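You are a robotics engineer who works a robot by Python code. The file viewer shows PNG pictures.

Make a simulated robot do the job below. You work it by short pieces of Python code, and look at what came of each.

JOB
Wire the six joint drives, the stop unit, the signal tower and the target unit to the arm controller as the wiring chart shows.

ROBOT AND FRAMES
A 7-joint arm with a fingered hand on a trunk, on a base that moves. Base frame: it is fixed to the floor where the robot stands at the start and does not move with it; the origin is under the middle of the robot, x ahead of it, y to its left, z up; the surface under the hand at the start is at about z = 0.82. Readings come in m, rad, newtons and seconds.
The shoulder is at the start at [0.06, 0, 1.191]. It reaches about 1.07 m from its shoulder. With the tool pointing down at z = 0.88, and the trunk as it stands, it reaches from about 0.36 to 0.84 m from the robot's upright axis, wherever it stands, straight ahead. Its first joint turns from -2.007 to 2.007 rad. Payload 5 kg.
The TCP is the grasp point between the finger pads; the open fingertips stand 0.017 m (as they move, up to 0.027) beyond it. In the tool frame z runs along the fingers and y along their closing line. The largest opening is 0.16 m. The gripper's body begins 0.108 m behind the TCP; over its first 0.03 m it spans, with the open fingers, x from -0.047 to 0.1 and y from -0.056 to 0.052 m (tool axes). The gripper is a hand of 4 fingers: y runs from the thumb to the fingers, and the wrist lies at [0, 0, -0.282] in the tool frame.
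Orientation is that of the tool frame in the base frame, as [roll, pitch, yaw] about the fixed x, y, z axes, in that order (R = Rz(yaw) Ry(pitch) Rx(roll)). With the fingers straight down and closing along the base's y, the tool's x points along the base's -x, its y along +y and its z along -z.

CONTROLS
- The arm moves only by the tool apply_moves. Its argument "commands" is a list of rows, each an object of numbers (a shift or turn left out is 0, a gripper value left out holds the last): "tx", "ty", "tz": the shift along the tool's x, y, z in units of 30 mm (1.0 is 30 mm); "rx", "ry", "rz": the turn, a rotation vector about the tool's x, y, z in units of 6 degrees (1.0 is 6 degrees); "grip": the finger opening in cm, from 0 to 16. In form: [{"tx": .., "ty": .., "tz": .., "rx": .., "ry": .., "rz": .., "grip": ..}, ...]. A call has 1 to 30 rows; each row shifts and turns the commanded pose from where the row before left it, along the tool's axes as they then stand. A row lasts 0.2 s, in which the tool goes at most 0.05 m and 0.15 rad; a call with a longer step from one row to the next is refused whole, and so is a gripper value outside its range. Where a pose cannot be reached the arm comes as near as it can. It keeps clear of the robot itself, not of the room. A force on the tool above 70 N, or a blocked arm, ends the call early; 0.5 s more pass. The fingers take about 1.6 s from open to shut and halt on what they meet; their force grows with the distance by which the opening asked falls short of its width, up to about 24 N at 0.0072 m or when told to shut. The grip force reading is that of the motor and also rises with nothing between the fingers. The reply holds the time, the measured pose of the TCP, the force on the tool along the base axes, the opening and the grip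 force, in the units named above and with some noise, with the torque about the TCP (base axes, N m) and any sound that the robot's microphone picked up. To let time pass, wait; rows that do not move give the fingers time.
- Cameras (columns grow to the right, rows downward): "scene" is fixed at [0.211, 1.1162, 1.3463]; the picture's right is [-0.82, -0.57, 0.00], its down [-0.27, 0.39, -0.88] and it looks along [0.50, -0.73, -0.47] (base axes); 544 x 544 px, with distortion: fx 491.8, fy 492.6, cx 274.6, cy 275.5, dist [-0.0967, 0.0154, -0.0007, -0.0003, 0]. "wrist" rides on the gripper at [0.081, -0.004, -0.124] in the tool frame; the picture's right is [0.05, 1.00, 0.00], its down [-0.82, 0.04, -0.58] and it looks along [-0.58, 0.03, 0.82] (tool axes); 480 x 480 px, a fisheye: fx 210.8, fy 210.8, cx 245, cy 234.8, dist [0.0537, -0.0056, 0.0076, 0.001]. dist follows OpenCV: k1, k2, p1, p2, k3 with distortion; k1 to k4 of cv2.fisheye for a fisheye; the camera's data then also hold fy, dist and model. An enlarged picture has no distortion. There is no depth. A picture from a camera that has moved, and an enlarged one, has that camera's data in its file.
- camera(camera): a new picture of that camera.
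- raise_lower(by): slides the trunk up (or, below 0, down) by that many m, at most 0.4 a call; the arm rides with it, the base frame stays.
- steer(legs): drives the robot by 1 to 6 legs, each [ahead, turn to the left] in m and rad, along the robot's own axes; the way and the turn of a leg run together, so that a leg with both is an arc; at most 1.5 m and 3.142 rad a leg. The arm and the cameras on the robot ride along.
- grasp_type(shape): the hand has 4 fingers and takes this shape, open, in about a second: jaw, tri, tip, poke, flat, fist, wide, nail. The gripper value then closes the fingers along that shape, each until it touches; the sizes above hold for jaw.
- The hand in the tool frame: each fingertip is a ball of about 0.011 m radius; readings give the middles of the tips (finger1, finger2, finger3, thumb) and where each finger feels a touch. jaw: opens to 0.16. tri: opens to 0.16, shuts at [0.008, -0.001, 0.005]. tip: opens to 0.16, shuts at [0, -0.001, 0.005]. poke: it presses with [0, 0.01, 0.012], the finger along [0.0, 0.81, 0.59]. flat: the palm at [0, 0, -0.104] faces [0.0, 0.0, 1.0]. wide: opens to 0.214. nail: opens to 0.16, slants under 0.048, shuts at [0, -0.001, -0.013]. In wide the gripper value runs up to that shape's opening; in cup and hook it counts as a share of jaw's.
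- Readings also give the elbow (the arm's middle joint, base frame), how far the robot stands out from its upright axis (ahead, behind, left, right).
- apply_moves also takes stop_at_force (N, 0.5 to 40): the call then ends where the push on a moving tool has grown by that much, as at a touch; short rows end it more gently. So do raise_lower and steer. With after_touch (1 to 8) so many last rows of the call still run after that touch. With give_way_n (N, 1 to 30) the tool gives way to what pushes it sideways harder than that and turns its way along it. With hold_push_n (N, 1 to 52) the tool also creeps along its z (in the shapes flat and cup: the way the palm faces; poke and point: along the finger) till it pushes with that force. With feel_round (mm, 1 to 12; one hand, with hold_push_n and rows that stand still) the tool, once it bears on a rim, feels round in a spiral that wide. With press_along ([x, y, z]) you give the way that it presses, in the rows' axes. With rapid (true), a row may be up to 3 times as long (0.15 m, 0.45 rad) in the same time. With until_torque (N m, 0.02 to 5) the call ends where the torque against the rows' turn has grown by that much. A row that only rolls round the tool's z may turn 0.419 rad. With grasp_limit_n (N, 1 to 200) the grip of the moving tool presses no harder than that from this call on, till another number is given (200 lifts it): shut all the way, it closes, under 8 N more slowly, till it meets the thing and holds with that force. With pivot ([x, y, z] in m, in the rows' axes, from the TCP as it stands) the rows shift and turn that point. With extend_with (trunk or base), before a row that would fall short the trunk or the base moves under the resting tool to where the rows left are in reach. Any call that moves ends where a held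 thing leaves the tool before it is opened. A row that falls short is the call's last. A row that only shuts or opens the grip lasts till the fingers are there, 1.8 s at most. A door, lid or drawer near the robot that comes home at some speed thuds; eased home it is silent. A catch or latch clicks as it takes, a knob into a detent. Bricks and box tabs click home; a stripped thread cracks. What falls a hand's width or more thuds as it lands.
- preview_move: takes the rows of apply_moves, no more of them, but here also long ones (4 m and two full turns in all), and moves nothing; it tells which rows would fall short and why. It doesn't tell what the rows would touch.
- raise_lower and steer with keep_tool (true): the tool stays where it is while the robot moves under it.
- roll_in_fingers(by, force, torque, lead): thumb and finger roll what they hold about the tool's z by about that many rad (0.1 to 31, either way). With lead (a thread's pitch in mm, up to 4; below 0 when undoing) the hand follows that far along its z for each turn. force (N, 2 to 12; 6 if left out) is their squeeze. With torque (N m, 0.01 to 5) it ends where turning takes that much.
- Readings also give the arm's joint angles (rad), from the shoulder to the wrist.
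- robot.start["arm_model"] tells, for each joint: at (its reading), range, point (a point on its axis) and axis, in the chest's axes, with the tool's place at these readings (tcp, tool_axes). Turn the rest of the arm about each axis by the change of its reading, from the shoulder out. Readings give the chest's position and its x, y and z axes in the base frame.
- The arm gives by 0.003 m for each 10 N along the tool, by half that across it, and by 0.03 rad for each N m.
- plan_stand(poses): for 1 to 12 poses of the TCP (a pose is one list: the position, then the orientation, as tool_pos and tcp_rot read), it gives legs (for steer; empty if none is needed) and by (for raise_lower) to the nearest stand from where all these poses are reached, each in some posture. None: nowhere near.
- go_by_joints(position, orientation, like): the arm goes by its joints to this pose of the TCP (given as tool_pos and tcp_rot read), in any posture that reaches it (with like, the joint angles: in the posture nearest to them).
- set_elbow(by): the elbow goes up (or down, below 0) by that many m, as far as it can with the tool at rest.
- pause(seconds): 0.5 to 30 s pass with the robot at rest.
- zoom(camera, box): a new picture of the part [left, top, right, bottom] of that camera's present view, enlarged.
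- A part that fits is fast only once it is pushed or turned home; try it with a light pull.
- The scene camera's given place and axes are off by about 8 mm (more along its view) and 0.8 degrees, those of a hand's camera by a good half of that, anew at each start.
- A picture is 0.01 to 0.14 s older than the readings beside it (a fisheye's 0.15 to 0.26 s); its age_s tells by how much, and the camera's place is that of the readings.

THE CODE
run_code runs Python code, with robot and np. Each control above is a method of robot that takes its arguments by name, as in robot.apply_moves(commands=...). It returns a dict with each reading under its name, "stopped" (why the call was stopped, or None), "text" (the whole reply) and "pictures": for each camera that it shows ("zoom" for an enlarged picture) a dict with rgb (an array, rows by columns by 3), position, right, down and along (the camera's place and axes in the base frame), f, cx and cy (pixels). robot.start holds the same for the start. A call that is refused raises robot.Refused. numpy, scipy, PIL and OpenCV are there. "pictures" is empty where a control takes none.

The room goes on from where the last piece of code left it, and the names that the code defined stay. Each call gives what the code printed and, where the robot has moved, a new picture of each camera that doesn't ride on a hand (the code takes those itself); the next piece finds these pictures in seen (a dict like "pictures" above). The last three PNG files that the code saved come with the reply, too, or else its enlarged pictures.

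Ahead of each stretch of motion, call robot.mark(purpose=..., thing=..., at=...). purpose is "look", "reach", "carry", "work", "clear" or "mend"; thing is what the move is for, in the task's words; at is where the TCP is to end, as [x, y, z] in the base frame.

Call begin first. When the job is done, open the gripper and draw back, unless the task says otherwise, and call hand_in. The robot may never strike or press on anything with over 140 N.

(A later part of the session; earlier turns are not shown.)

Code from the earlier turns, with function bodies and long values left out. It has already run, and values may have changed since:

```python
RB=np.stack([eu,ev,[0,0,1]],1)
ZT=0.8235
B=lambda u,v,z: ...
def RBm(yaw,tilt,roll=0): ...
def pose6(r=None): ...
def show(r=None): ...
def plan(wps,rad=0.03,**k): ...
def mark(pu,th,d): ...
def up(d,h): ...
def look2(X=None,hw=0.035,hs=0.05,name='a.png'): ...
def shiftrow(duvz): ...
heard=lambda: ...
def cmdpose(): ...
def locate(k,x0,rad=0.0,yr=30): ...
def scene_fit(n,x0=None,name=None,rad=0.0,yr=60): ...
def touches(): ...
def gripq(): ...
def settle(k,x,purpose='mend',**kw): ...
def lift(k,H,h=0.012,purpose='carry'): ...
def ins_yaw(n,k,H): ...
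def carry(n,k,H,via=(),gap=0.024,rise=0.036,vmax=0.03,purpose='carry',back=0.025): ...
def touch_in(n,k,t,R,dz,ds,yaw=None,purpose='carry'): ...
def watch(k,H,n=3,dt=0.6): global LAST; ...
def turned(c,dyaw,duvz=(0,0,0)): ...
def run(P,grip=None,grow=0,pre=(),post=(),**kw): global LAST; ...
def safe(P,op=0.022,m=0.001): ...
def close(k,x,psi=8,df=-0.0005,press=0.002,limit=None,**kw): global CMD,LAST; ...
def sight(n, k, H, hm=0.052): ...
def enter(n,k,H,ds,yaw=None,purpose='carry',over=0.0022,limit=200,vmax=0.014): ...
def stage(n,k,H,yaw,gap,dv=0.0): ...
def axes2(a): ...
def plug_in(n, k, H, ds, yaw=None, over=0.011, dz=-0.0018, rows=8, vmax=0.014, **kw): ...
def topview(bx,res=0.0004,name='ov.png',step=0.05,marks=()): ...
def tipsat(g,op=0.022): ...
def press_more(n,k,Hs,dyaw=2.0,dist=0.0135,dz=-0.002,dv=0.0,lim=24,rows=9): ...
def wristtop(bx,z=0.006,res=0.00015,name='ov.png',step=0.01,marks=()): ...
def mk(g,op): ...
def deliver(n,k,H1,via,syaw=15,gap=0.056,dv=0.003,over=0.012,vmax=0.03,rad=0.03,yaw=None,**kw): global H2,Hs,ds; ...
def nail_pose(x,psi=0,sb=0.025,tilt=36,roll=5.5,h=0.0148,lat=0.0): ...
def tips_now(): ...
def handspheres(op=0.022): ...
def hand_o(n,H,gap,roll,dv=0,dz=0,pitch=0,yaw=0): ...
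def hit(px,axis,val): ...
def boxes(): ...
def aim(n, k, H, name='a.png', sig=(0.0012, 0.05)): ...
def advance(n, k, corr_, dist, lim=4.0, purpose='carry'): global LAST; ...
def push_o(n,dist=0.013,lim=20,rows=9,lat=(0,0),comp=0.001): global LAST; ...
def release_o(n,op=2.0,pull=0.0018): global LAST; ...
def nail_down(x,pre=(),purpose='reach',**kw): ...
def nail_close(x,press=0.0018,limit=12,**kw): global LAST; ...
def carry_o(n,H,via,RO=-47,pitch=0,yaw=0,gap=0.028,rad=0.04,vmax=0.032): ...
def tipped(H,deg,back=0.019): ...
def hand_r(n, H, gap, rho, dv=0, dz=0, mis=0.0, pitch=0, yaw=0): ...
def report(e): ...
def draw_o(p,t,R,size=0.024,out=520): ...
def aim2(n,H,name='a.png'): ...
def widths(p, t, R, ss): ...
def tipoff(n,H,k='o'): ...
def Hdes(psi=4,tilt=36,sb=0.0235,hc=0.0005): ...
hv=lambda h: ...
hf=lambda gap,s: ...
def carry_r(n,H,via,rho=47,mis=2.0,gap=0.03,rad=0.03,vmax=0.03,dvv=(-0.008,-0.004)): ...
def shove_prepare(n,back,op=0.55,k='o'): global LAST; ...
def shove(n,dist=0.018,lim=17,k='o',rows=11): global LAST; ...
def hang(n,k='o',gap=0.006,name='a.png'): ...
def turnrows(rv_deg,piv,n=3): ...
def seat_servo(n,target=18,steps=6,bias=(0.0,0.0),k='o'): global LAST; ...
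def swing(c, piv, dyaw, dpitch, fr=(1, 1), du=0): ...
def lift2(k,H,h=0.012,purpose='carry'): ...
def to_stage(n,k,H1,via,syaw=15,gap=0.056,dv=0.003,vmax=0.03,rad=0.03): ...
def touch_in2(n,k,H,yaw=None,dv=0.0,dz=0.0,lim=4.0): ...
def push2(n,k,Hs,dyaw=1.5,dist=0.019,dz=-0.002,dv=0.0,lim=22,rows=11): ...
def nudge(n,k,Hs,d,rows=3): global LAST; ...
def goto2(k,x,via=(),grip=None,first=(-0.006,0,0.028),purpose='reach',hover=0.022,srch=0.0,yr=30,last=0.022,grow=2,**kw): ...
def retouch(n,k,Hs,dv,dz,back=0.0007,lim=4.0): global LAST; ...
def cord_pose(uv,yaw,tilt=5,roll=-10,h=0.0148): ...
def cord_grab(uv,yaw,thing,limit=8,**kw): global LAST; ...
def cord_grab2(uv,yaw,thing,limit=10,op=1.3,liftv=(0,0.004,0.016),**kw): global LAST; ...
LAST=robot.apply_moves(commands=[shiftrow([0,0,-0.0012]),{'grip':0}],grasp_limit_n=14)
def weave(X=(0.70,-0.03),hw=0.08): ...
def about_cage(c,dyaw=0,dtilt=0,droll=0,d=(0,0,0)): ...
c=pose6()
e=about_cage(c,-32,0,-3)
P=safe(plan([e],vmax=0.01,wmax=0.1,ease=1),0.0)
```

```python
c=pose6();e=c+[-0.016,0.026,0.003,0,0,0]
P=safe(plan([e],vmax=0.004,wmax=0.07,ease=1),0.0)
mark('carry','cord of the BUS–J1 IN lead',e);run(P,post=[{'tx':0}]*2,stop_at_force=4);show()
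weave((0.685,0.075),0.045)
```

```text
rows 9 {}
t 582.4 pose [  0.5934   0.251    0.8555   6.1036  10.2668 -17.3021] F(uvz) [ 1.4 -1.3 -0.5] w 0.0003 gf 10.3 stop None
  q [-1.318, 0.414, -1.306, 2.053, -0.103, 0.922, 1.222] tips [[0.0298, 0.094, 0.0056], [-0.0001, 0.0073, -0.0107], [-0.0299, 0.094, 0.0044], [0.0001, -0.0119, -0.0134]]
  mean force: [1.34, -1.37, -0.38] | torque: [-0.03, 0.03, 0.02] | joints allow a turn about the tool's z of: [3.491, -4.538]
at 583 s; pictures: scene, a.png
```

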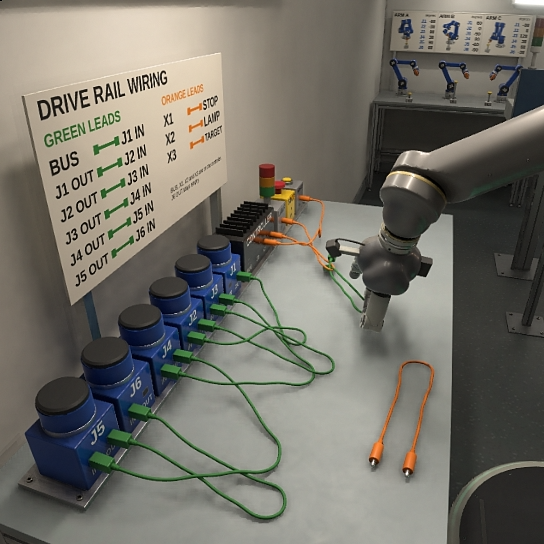

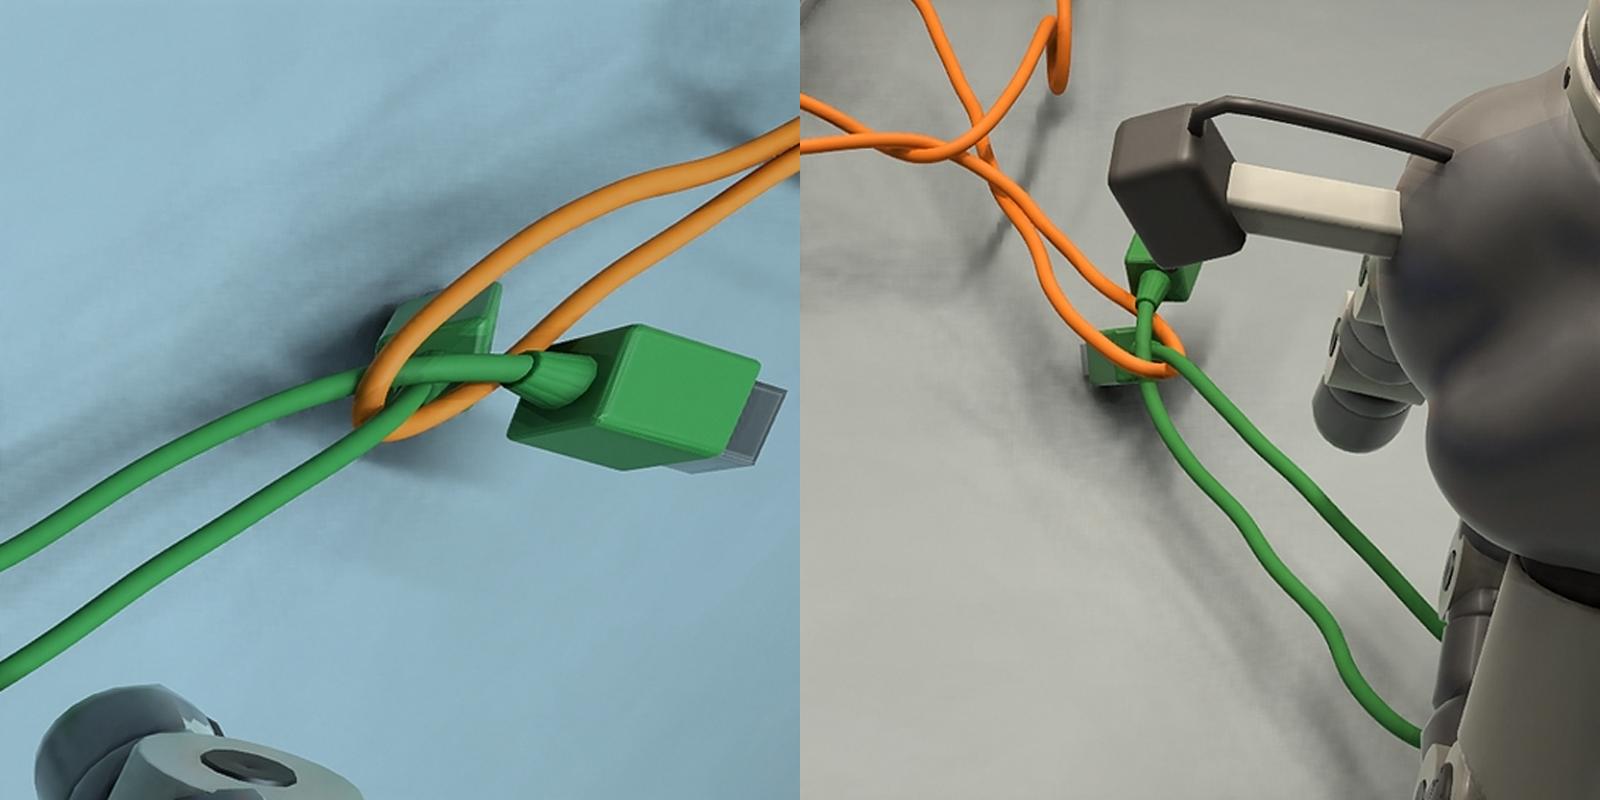

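```python
c=pose6();e=c+[-0.008,0.0125,0.0,0,0,0]
P=safe(plan([e],vmax=0.0025,wmax=0.07,ease=1),0.0)
mark('carry','cord of the BUS–J1 IN lead',e);run(P,post=[{'tx':0}]*2,stop_at_force=2.5);show()
weave((0.68,0.085),0.04)
```

```text
rows 7 {}
t 584.5 pose [  0.5865   0.2655   0.8555   6.1214  10.2069 -17.3052] F(uvz) [ 3.  -1.3  0.2] w 0.0003 gf 23.9 stop None
  q [-1.372, 0.414, -1.326, 2.063, -0.113, 0.93, 1.253] tips [[0.0298, 0.094, 0.0056], [-0.0001, 0.0073, -0.0107], [-0.0299, 0.094, 0.0044], [-0.0005, -0.0113, -0.0129]]
  mean force: [1.66, -1.55, -0.02] | torque: [0.03, -0.01, -0.01] | joints allow a turn about the tool's z of: [3.316, -4.712]
at 585 s; pictures: scene, a.png
```

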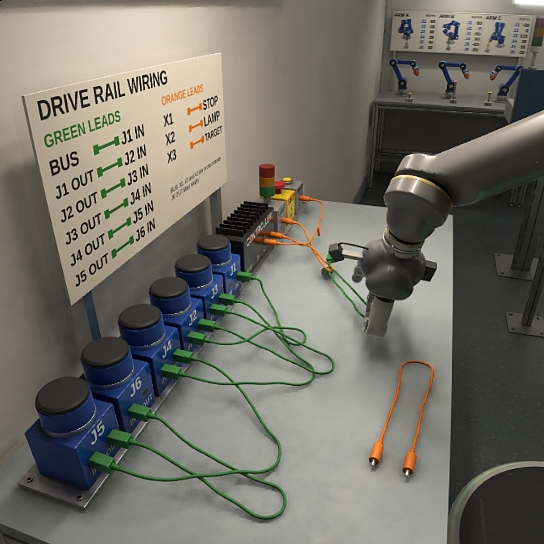

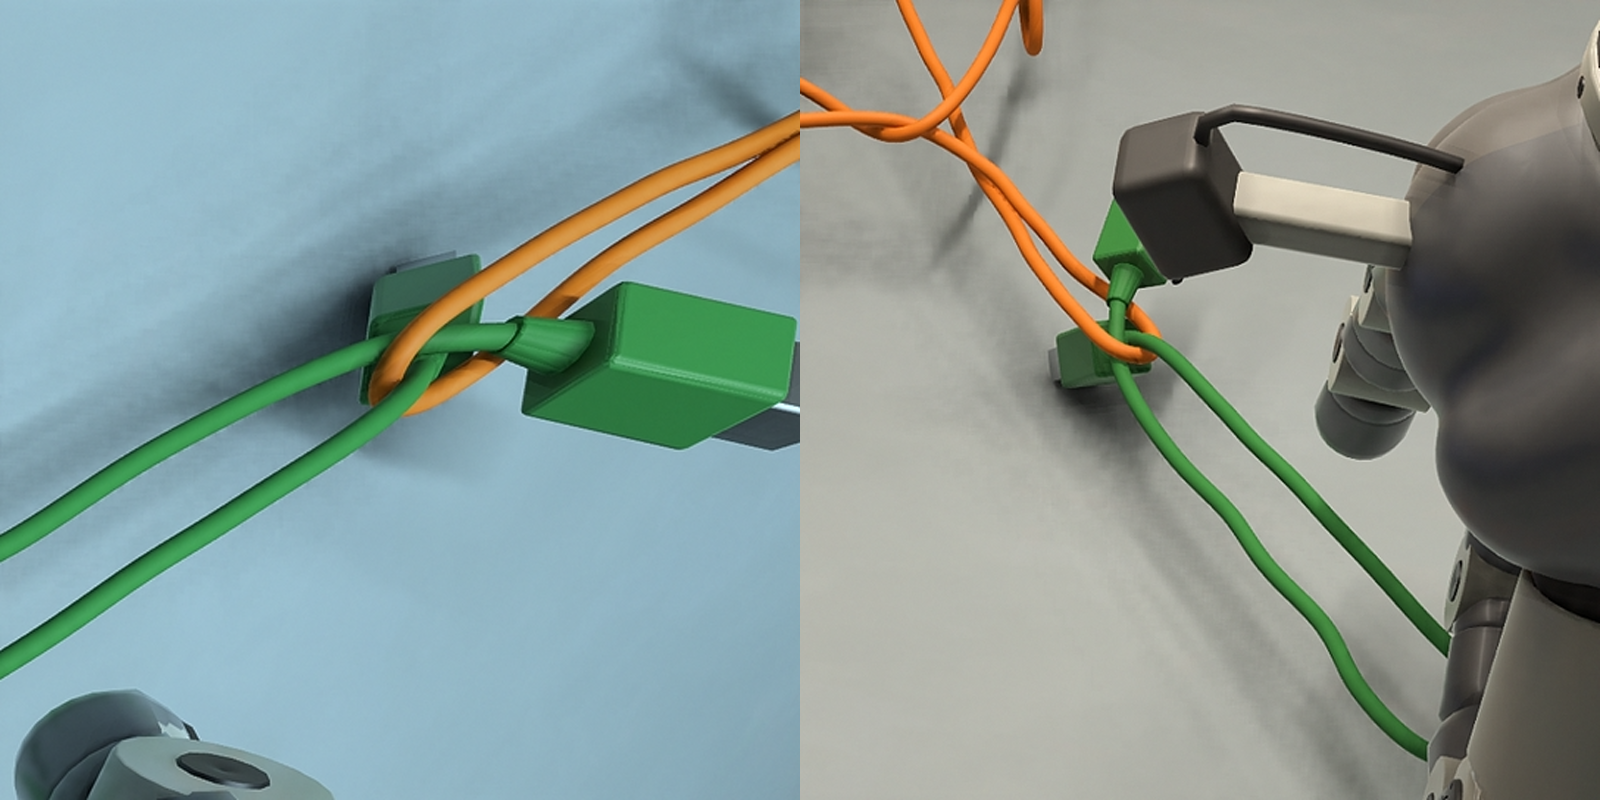

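```python
c=pose6();e=np.array([0.632,0.195,0.842,6,10,-17])
P=safe(plan([e],vmax=0.008,wmax=0.07,ease=1),0.0)
mark('mend','cord of the BUS–J1 IN lead',e);run(P,post=[{'tx':0}]*2);show()
weave((0.69,0.06),0.05)
```

```text
rows 12 {'table': 0.0172}
t 587.5 pose [  0.6321   0.1944   0.8426   5.7185  10.1192 -16.8006] F(uvz) [ 0.5 -0.6  0.5] w 0.0003 gf 10.9 stop None
  q [-1.018, 0.464, -1.157, 1.979, -0.007, 0.88, 1.061] tips [[0.0298, 0.094, 0.0056], [-0.0001, 0.0073, -0.0107], [-0.03, 0.0951, 0.004], [-0.0005, -0.0113, -0.0129]]
  mean force: [0.47, 0.44, -0.04] | torque: [0.01, -0.04, 0.0] | joints allow a turn about the tool's z of: [3.491, -4.538]
at 588 s; pictures: scene, a.png
```

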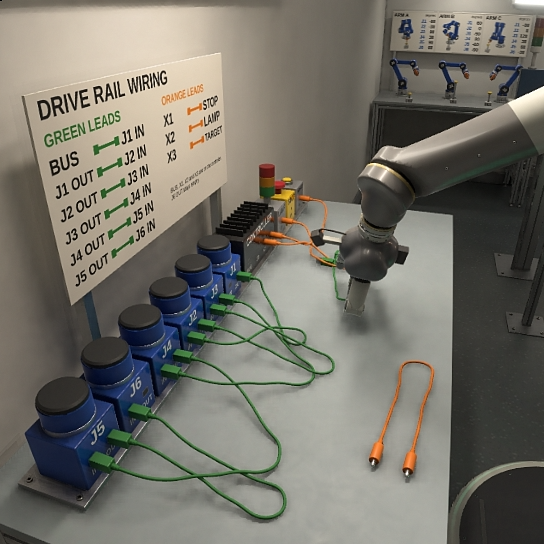

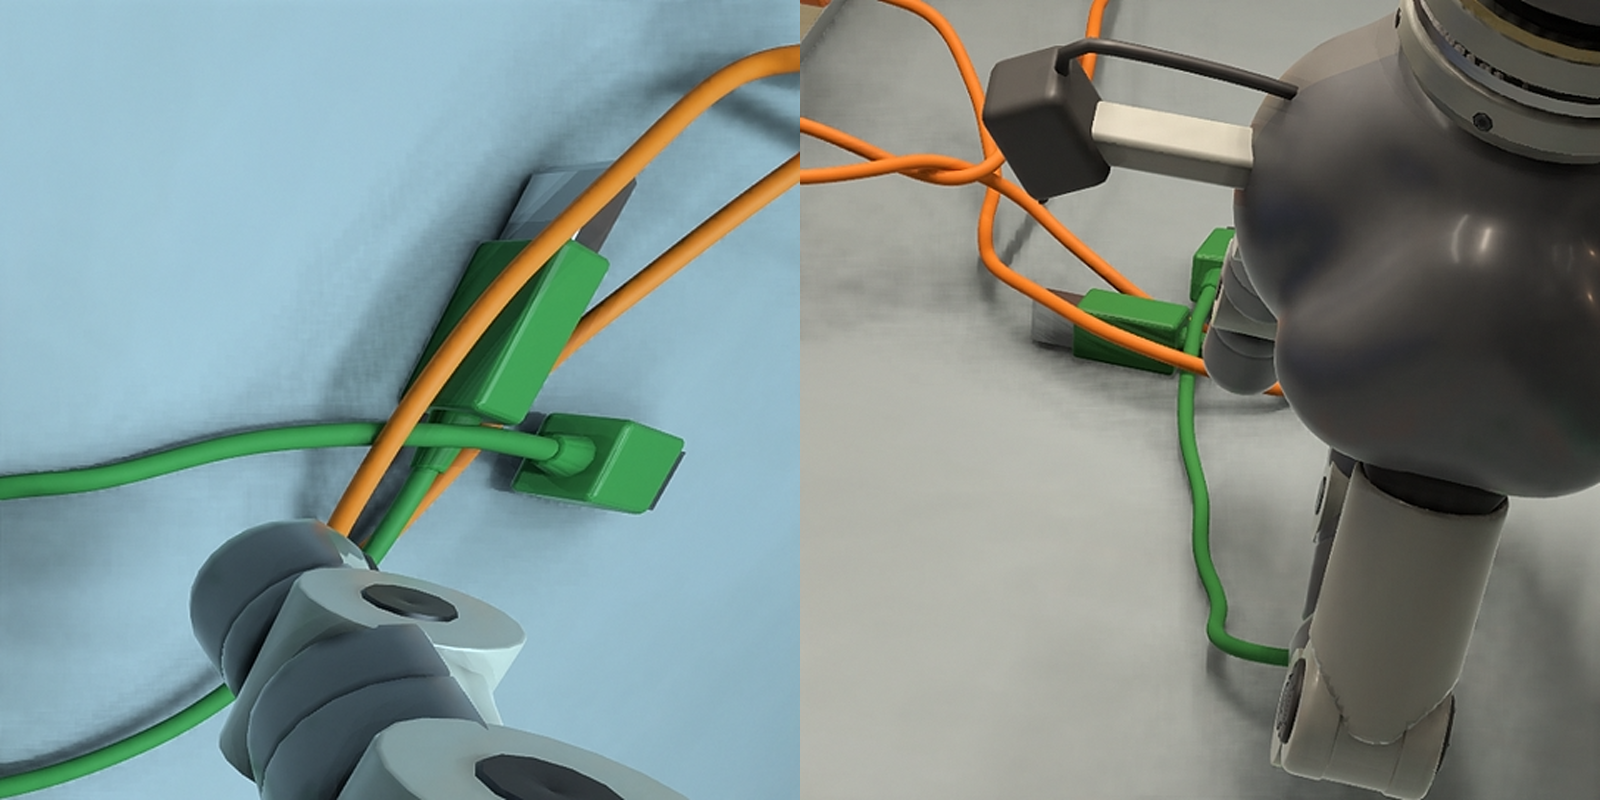

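```python
c=pose6();e=c+[0,0,-0.010,0,0,0]
mark('mend','cord of the BUS–J1 IN lead',e);run(np.array([c+[0,0,-0.004,0,0,0],e]),post=[{'grip':1.6}])
hov=up(cord_pose([0.635,0.115],-45,tilt=10,roll=-6),0.06)
P=safe(plan([e+[0,0,0.035,0,0,0],hov],rad=0.02,vmax=0.03),0.016)
mark('mend','cord of the BUS–J1 IN lead',hov);run(P,post=[{'tx':0}]*2);show()
weave((0.68,0.07),0.06)
wristtop((0.58,0.78,-0.02,0.22),z=0.007,res=0.00025)
```

```text
rows 10 {'table': 0.0161}
t 591.5 pose [  0.6345   0.1093   0.8831 -44.9102   9.9153  -6.2991] F(uvz) [0.5 0.2 0.1] w 0.0161 gf 0.0 stop None
  q [-0.791, 0.614, -1.283, 1.765, 0.11, 1.293, 1.429] tips [[0.0302, 0.1235, -0.0141], [0.0001, 0.0193, -0.012], [-0.0296, 0.1249, -0.0152], [0.0002, -0.0213, -0.0135]]
  mean force: [0.08, -0.24, -0.15] | torque: [0.0, -0.03, 0.01] | joints allow a turn about the tool's z of: [2.967, -4.887]
at 591 s; pictures: scene, a.png, ov.png
```

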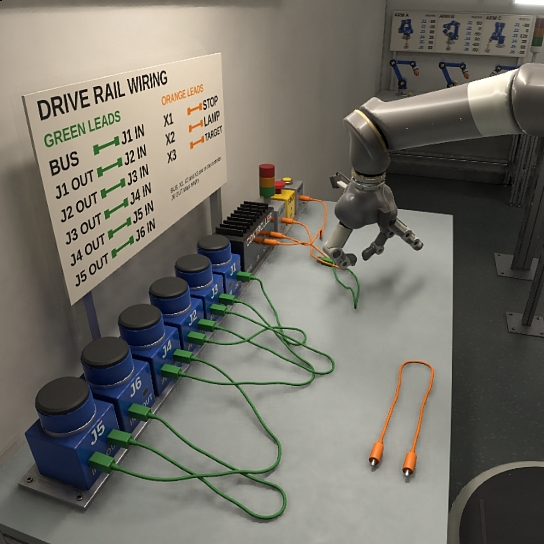

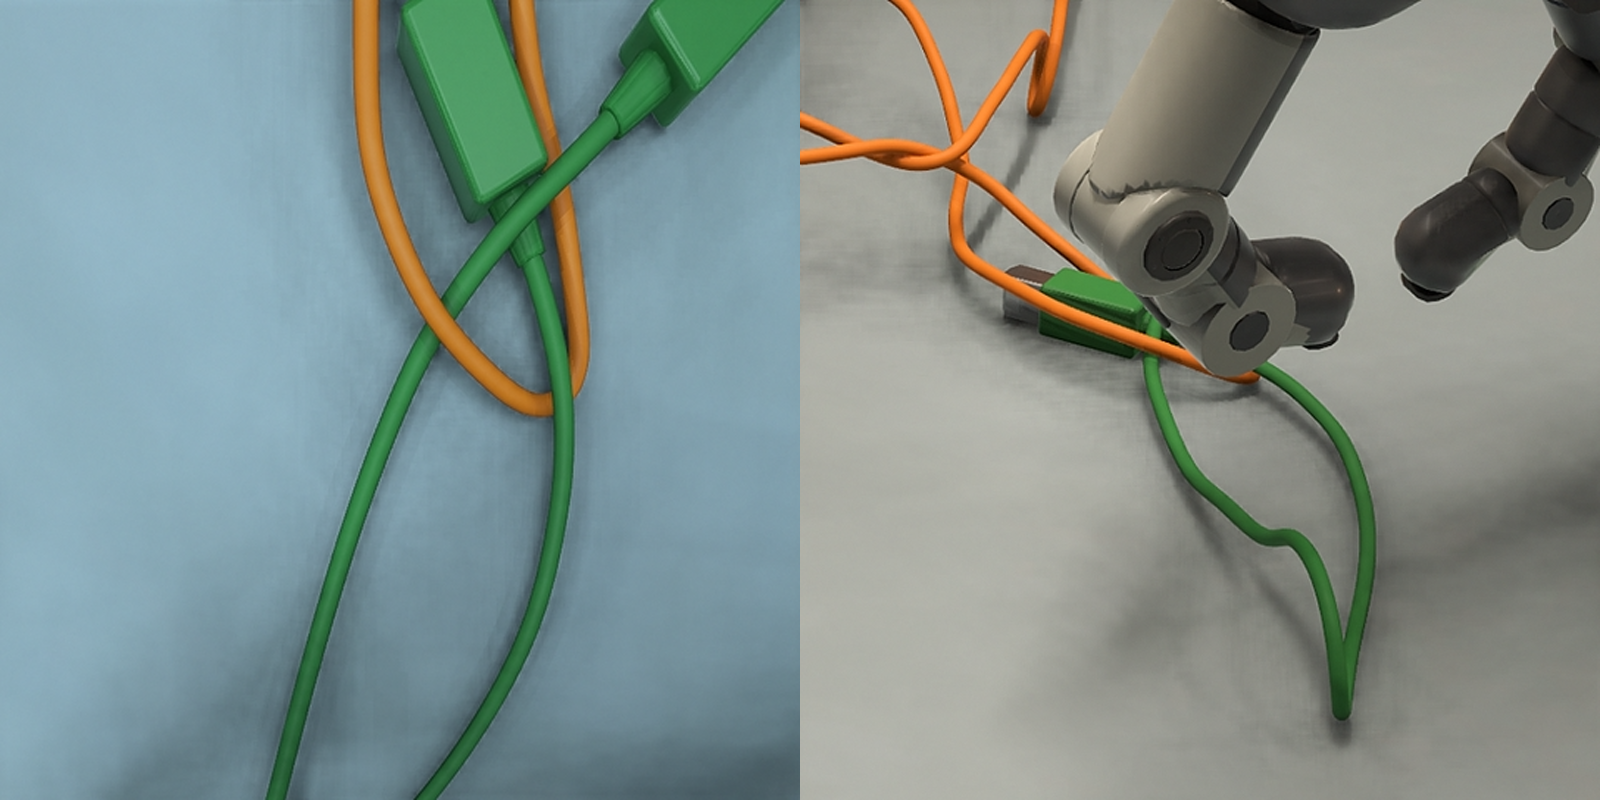

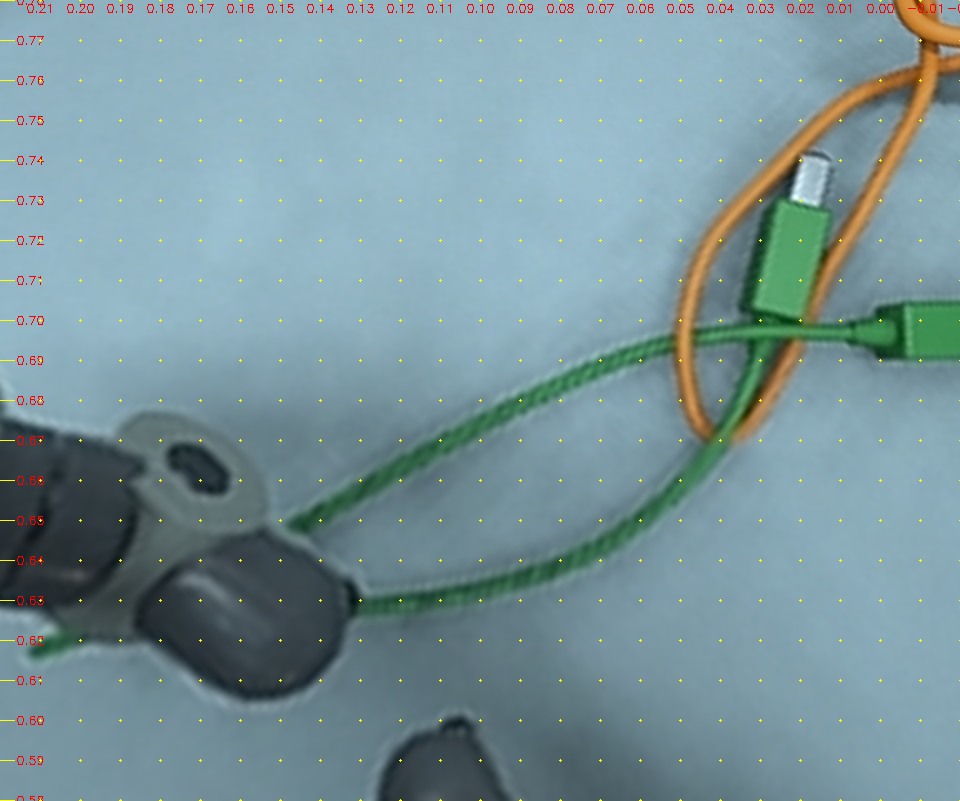

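```python
def cord_grab2(uv,yaw,thing,op=1.3,purpose='reach',**kw):
    global LAST
    g=cord_pose(uv,yaw,**kw);P=np.r_[plan([up(g,0.022),up(g,0.003)],vmax=0.012,wmax=0.1,ease=1,rad=0.012),[up(g,h) for h in np.arange(0.0015,-0.0058,-0.0012)]]
    mark(purpose,thing,g);run(P,grip=op,stop_at_force=3.0);print('dz %.1f'%((pose6()[2]-g[2])*1e3),touches(),tips_now())
    look2(X=B(uv[0],uv[1],ZT+0.012),hw=0.05,hs=0.05,name='b.png');return g
g=cord_grab2([0.6515,0.0575],-48,'cord of the BUS–J1 IN lead',op=1.5,purpose='mend',tilt=10,roll=-6)
```

```text
dz -2.2 [None, None, None, None] [[ 0.5783 -0.0458  0.0322]
 [ 0.636   0.046   0.015 ]
 [ 0.537  -0.0036  0.0231]
 [ 0.6632  0.0725  0.0127]]
at 596 s; pictures: scene, b.png
```

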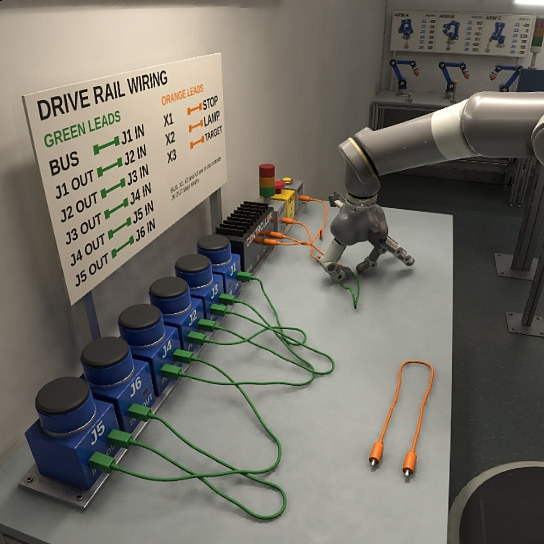

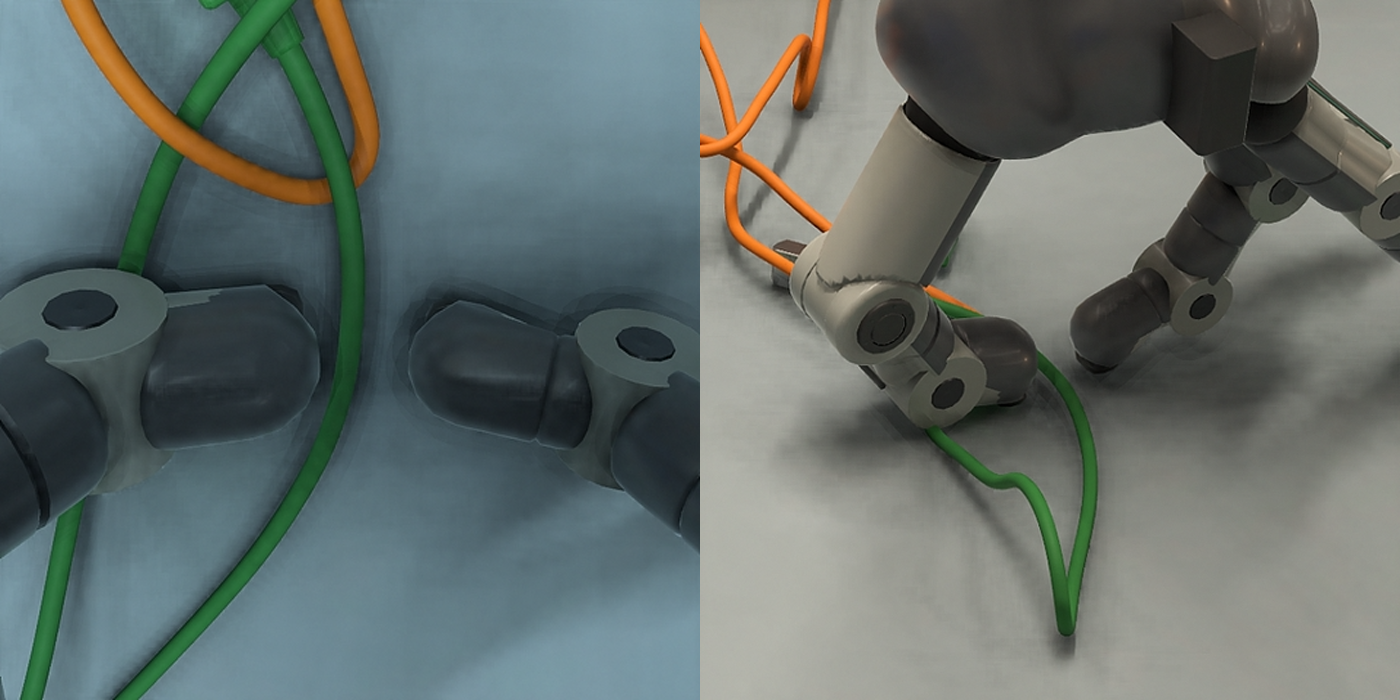

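```python
c=pose6();e=c+[0.012,-0.008,0.065,8,0,-4];mark('mend','cord of the BUS–J1 IN lead',e)
LAST=robot.apply_moves(commands=[shiftrow([0,0,-0.001]),{'grip':0}],grasp_limit_n=14)
P=safe(plan([pose6()+[0.001,0,0.012,0,0,-3],e],vmax=0.008,rad=0.006),0.02)
run(P,post=[{'tx':0}]*2);show()
weave((0.69,0.03),0.06)
```

```text
rows 11 {'table': 0.0014}
t 600.8 pose [  0.6602   0.0494   0.8869 -39.976   10.1819  -9.9619] F(uvz) [-0.1  0.1 -1.1] w 0.0 gf 6.5 stop None
  q [-0.586, 0.67, -1.19, 1.628, 0.079, 1.325, 1.276] tips [[0.0295, 0.0949, 0.0036], [-0.0005, 0.0068, -0.0107], [-0.0298, 0.0959, 0.0041], [-0.001, -0.0131, -0.0127]]
  mean force: [0.04, 0.46, 0.1] | torque: [-0.01, 0.04, 0.01] | joints allow a turn about the tool's z of: [3.142, -4.887]
at 601 s; pictures: scene, a.png
```

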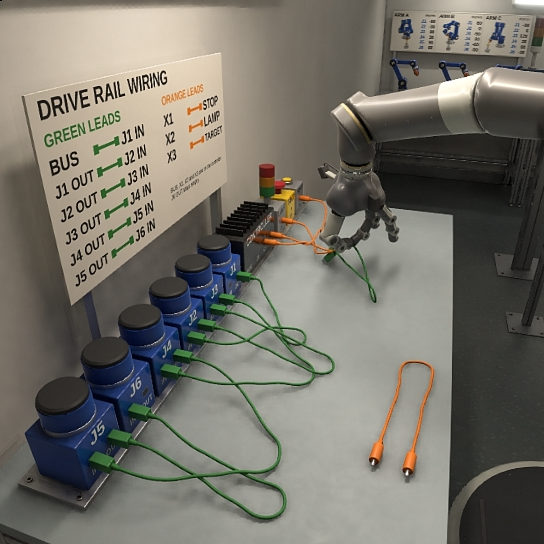

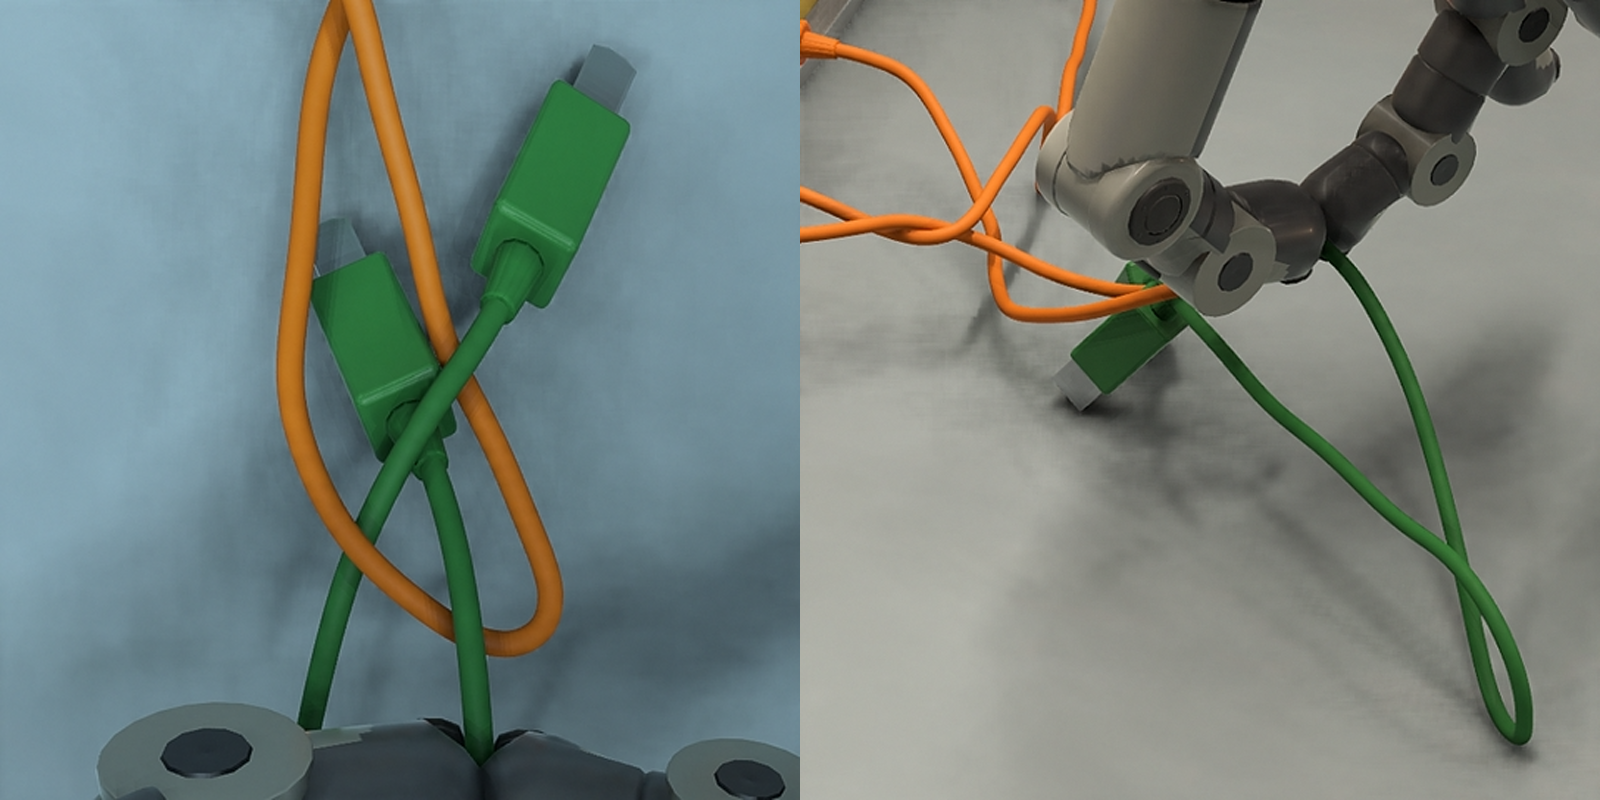

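```python
c=pose6();e=np.array([0.652,0.054,0.831,-44,10,-10]);mark('mend','cord of the BUS–J1 IN lead',e)
P=safe(plan([e],vmax=0.012),0.02);run(P,post=[{'grip':1.5}])
hov=up(cord_pose([0.685,0.082],-68,tilt=10,roll=-6),0.05)
P=safe(plan([e+[0,0,0.035,0,0,0],hov],rad=0.02,vmax=0.025),0.016)
mark('mend','cord of the BUS–J1 IN lead',hov);run(P,post=[{'tx':0}]*2);show()
weave((0.69,0.04),0.06)
wristtop((0.60,0.78,-0.06,0.18),z=0.007,res=0.00025)
```

```text
rows 7 {'table': 0.0079}
rows 7 {'table': 0.0154}
t 605.0 pose [  0.6837   0.0771   0.8721 -67.9095   9.9687  -6.0722] F(uvz) [0.7 0.4 0.1] w 0.0144 gf 0.1 stop None
  q [-0.574, 0.826, -1.246, 1.51, 0.161, 1.518, 1.667] tips [[0.03, 0.1249, -0.015], [0.0006, 0.0183, -0.012], [-0.0298, 0.124, -0.014], [0.0003, -0.0199, -0.0139]]
  mean force: [-0.1, 0.0, -0.25] | torque: [-0.01, -0.01, 0.02] | joints allow a turn about the tool's z of: [2.443, -5.236]
at 605 s; pictures: scene, a.png, ov.png
```

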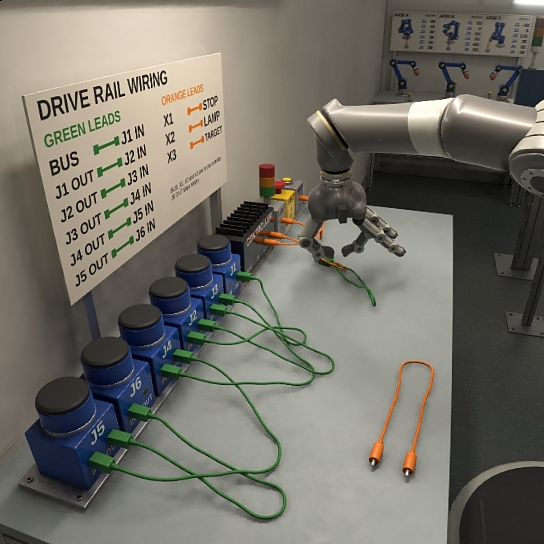

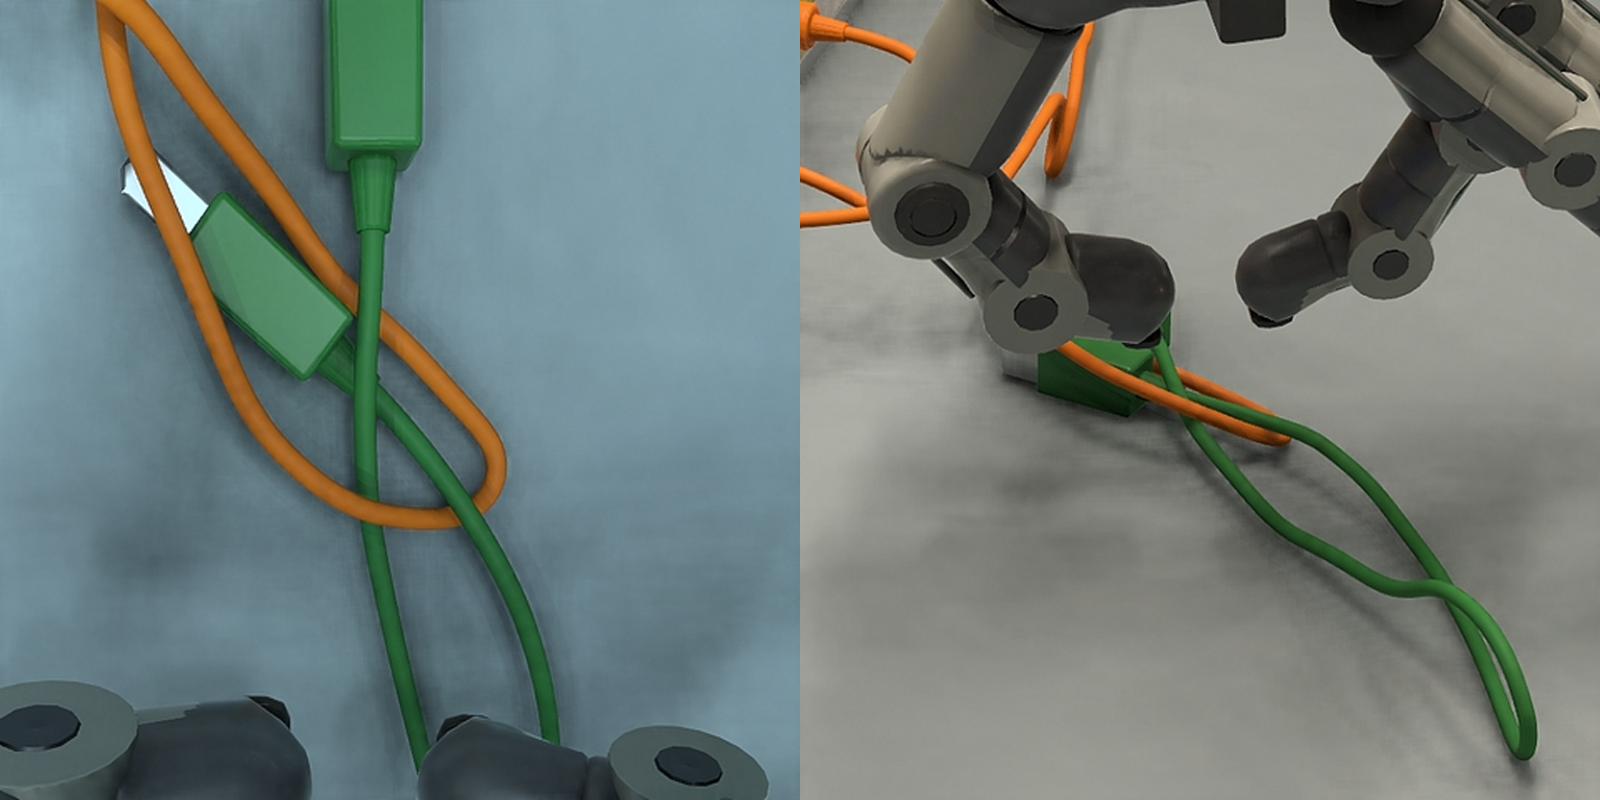

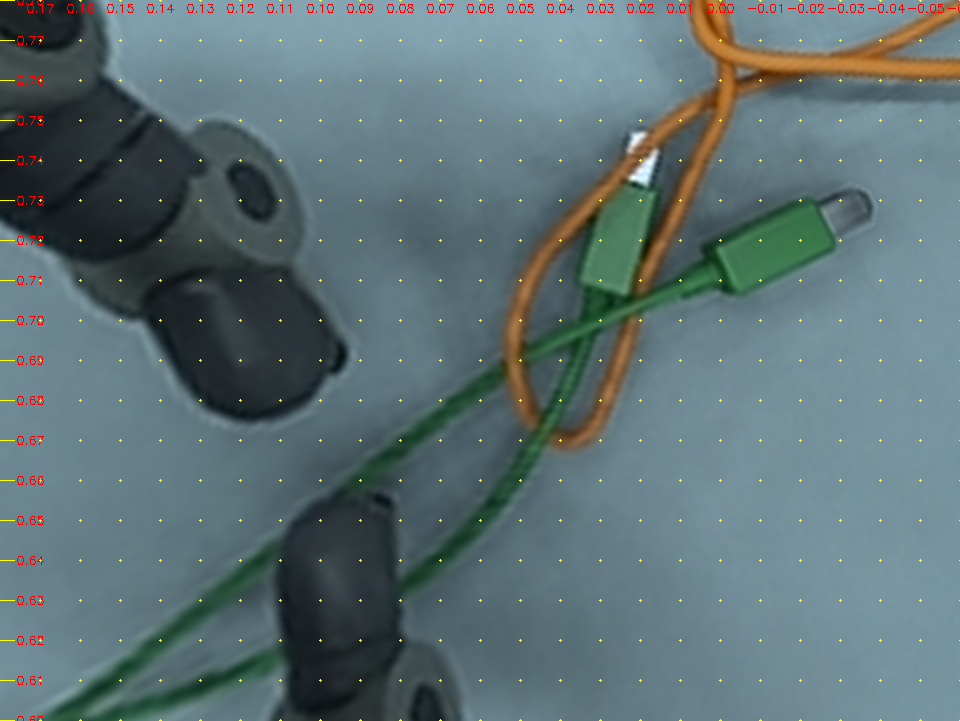

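```python
g=cord_grab2([0.6735,0.0755],-56,'cord of the BUS–J1 IN lead',op=1.2,purpose='mend',tilt=10,roll=-6)
```

```text
dz -1.7 [None, None, None, [-0.0075, -0.0199, -0.0029]] [[ 0.5868 -0.0155  0.0304]
 [ 0.657   0.0673  0.0155]
 [ 0.5499  0.0322  0.023 ]
 [ 0.6861  0.0868  0.0137]]
at 609 s; pictures: scene, b.png
```

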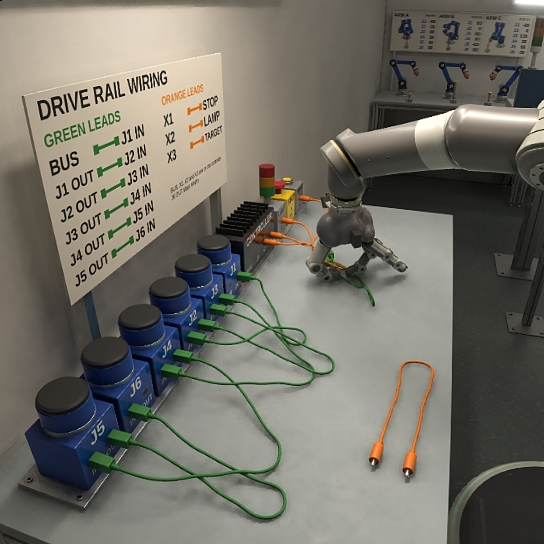

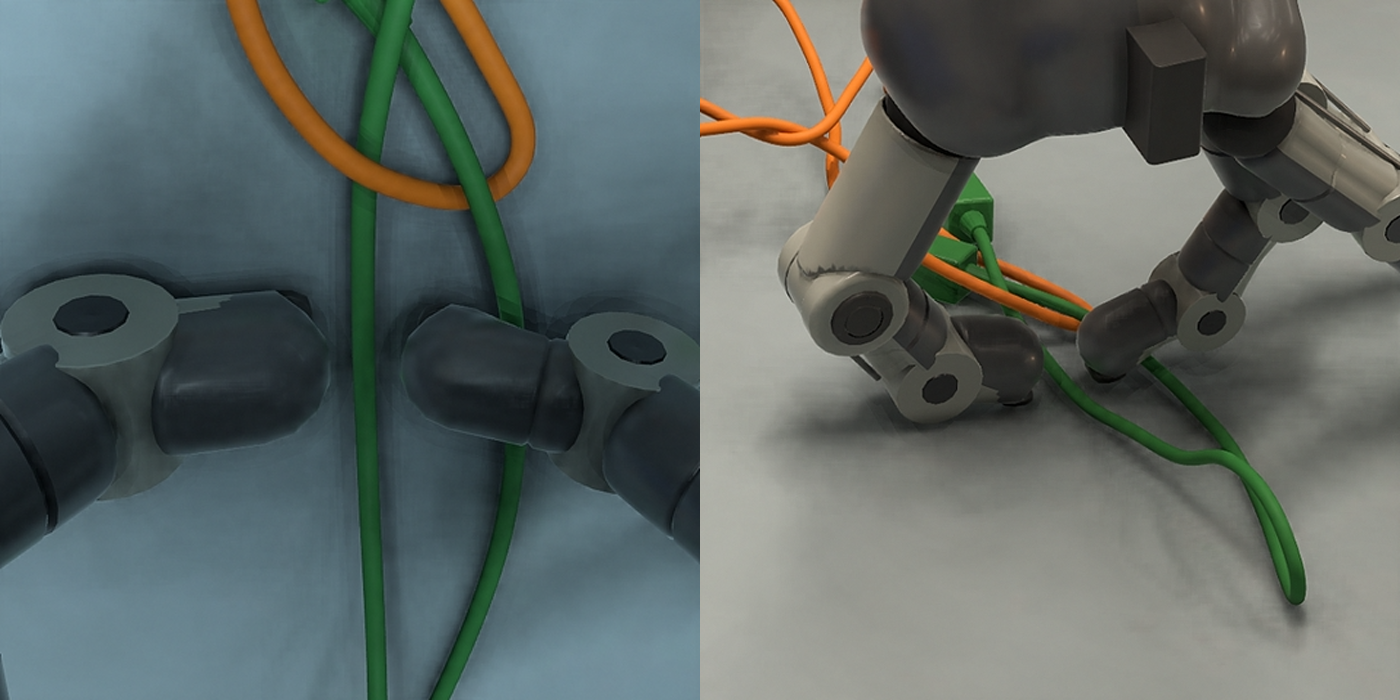

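```python
c=pose6();e=c+[0.028,0.022,0.042,-18,0,-4];mark('mend','cord of the BUS–J1 IN lead',e)
LAST=robot.apply_moves(commands=[shiftrow([0,0,-0.001]),{'grip':0}],grasp_limit_n=200)
P=safe(plan([pose6()+[0.002,0,0.02,0,0,-3],e],vmax=0.008,rad=0.01),0.02)
run(P,post=[{'tx':0}]*2);show()
weave((0.71,0.03),0.06)
```

```text
rows 10 {'table': 0.0024}
t 612.6 pose [  0.6984   0.0964   0.8638 -74.1913  10.2964  -9.9019] F(uvz) [-0.2  0.4  0.1] w 0.0002 gf 11.1 stop None
  q [-0.538, 0.918, -1.227, 1.377, 0.103, 1.672, 1.761] tips [[0.0297, 0.0941, 0.005], [0.0002, 0.0069, -0.0104], [-0.0303, 0.0931, 0.0041], [-0.0004, -0.0111, -0.0132]]
  mean force: [0.02, 0.31, -0.44] | torque: [0.03, -0.01, -0.02] | joints allow a turn about the tool's z of: [2.269, -5.411]
at 613 s; pictures: scene, a.png
```

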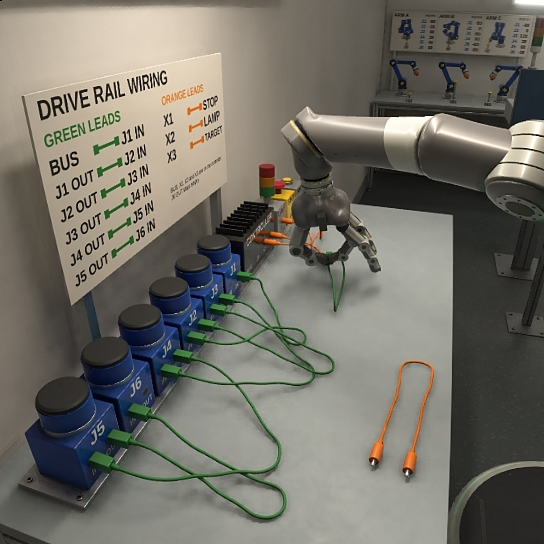

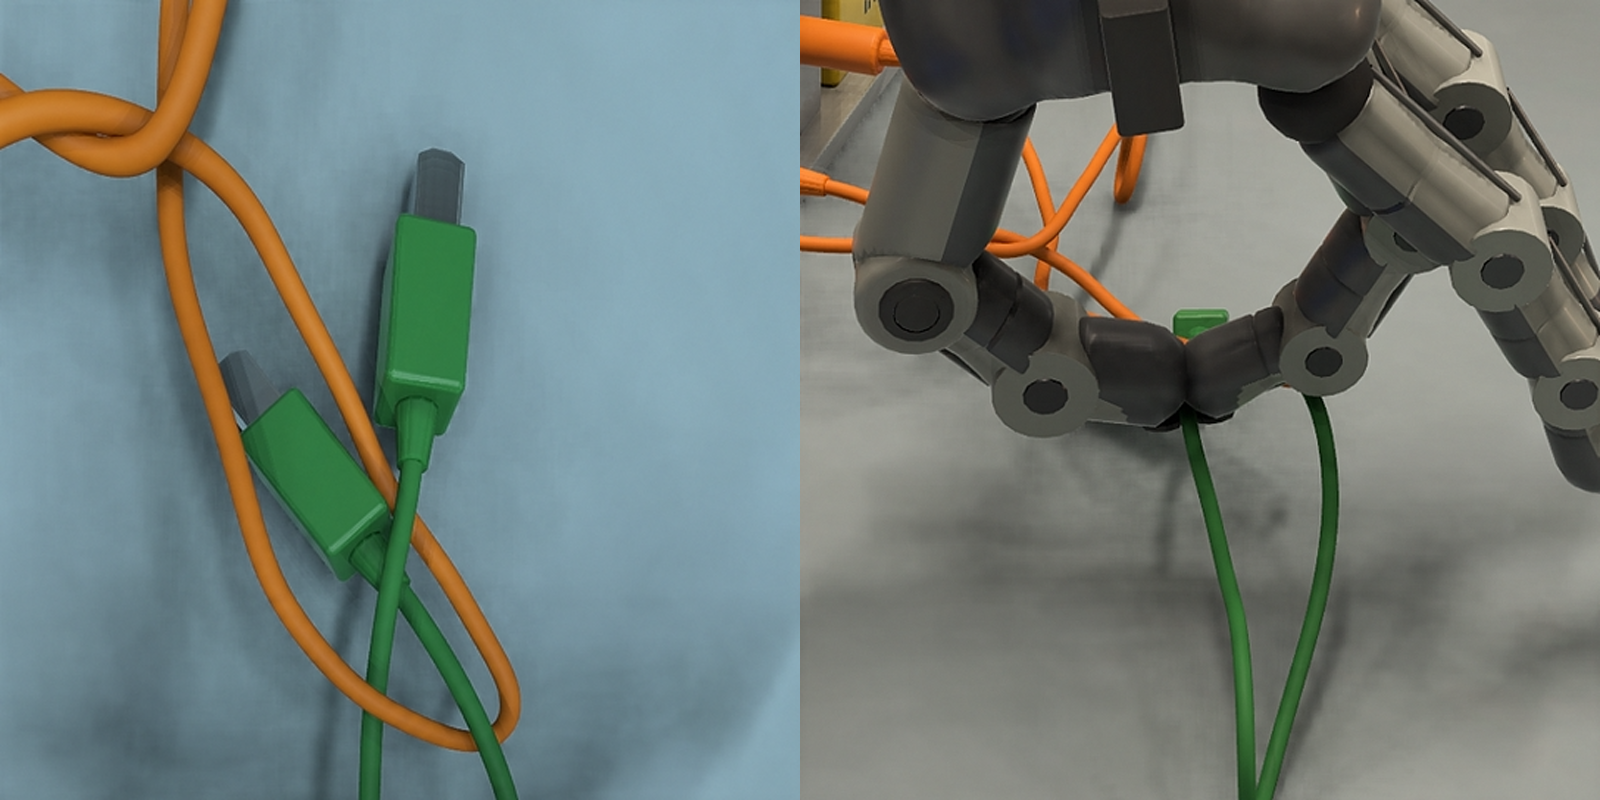

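```python
c=pose6();e=np.array([0.676,0.066,0.831,-62,10,-10]);mark('mend','cord of the BUS–J1 IN lead',e)
P=safe(plan([e],vmax=0.012),0.02);run(P,post=[{'grip':1.5}])
hov=up(cord_pose([0.708,-0.012],-70,tilt=10,roll=-6),0.065)
P=safe(plan([e+[0,0,0.045,0,0,0],hov],rad=0.02,vmax=0.025),0.02)
mark('mend','plug of the BUS–J1 IN lead',hov);run(P,grip=2.2,grow=3,post=[{'tx':0}]*2);show()
weave((0.71,0.0),0.07)
wristtop((0.62,0.82,-0.12,0.12),z=0.007,res=0.00025)
```

```text
rows 7 {'table': 0.0079}
rows 8 {'table': 0.0137}
t 617.1 pose [  0.7052  -0.0145   0.8891 -69.9416   9.6806  -6.0775] F(uvz) [-0.5 -0.4  0.2] w 0.0203 gf 0.0 stop None
  q [-0.311, 0.871, -1.178, 1.304, 0.134, 1.618, 1.569] tips [[0.0307, 0.1238, -0.0148], [-0.0005, 0.0216, -0.0126], [-0.0305, 0.1244, -0.0149], [0.0, -0.0233, -0.0131]]
  mean force: [0.09, 0.46, 0.05] | torque: [0.01, -0.02, -0.01] | joints allow a turn about the tool's z of: [2.443, -5.236]
at 617 s; pictures: scene, a.png, ov.png
```

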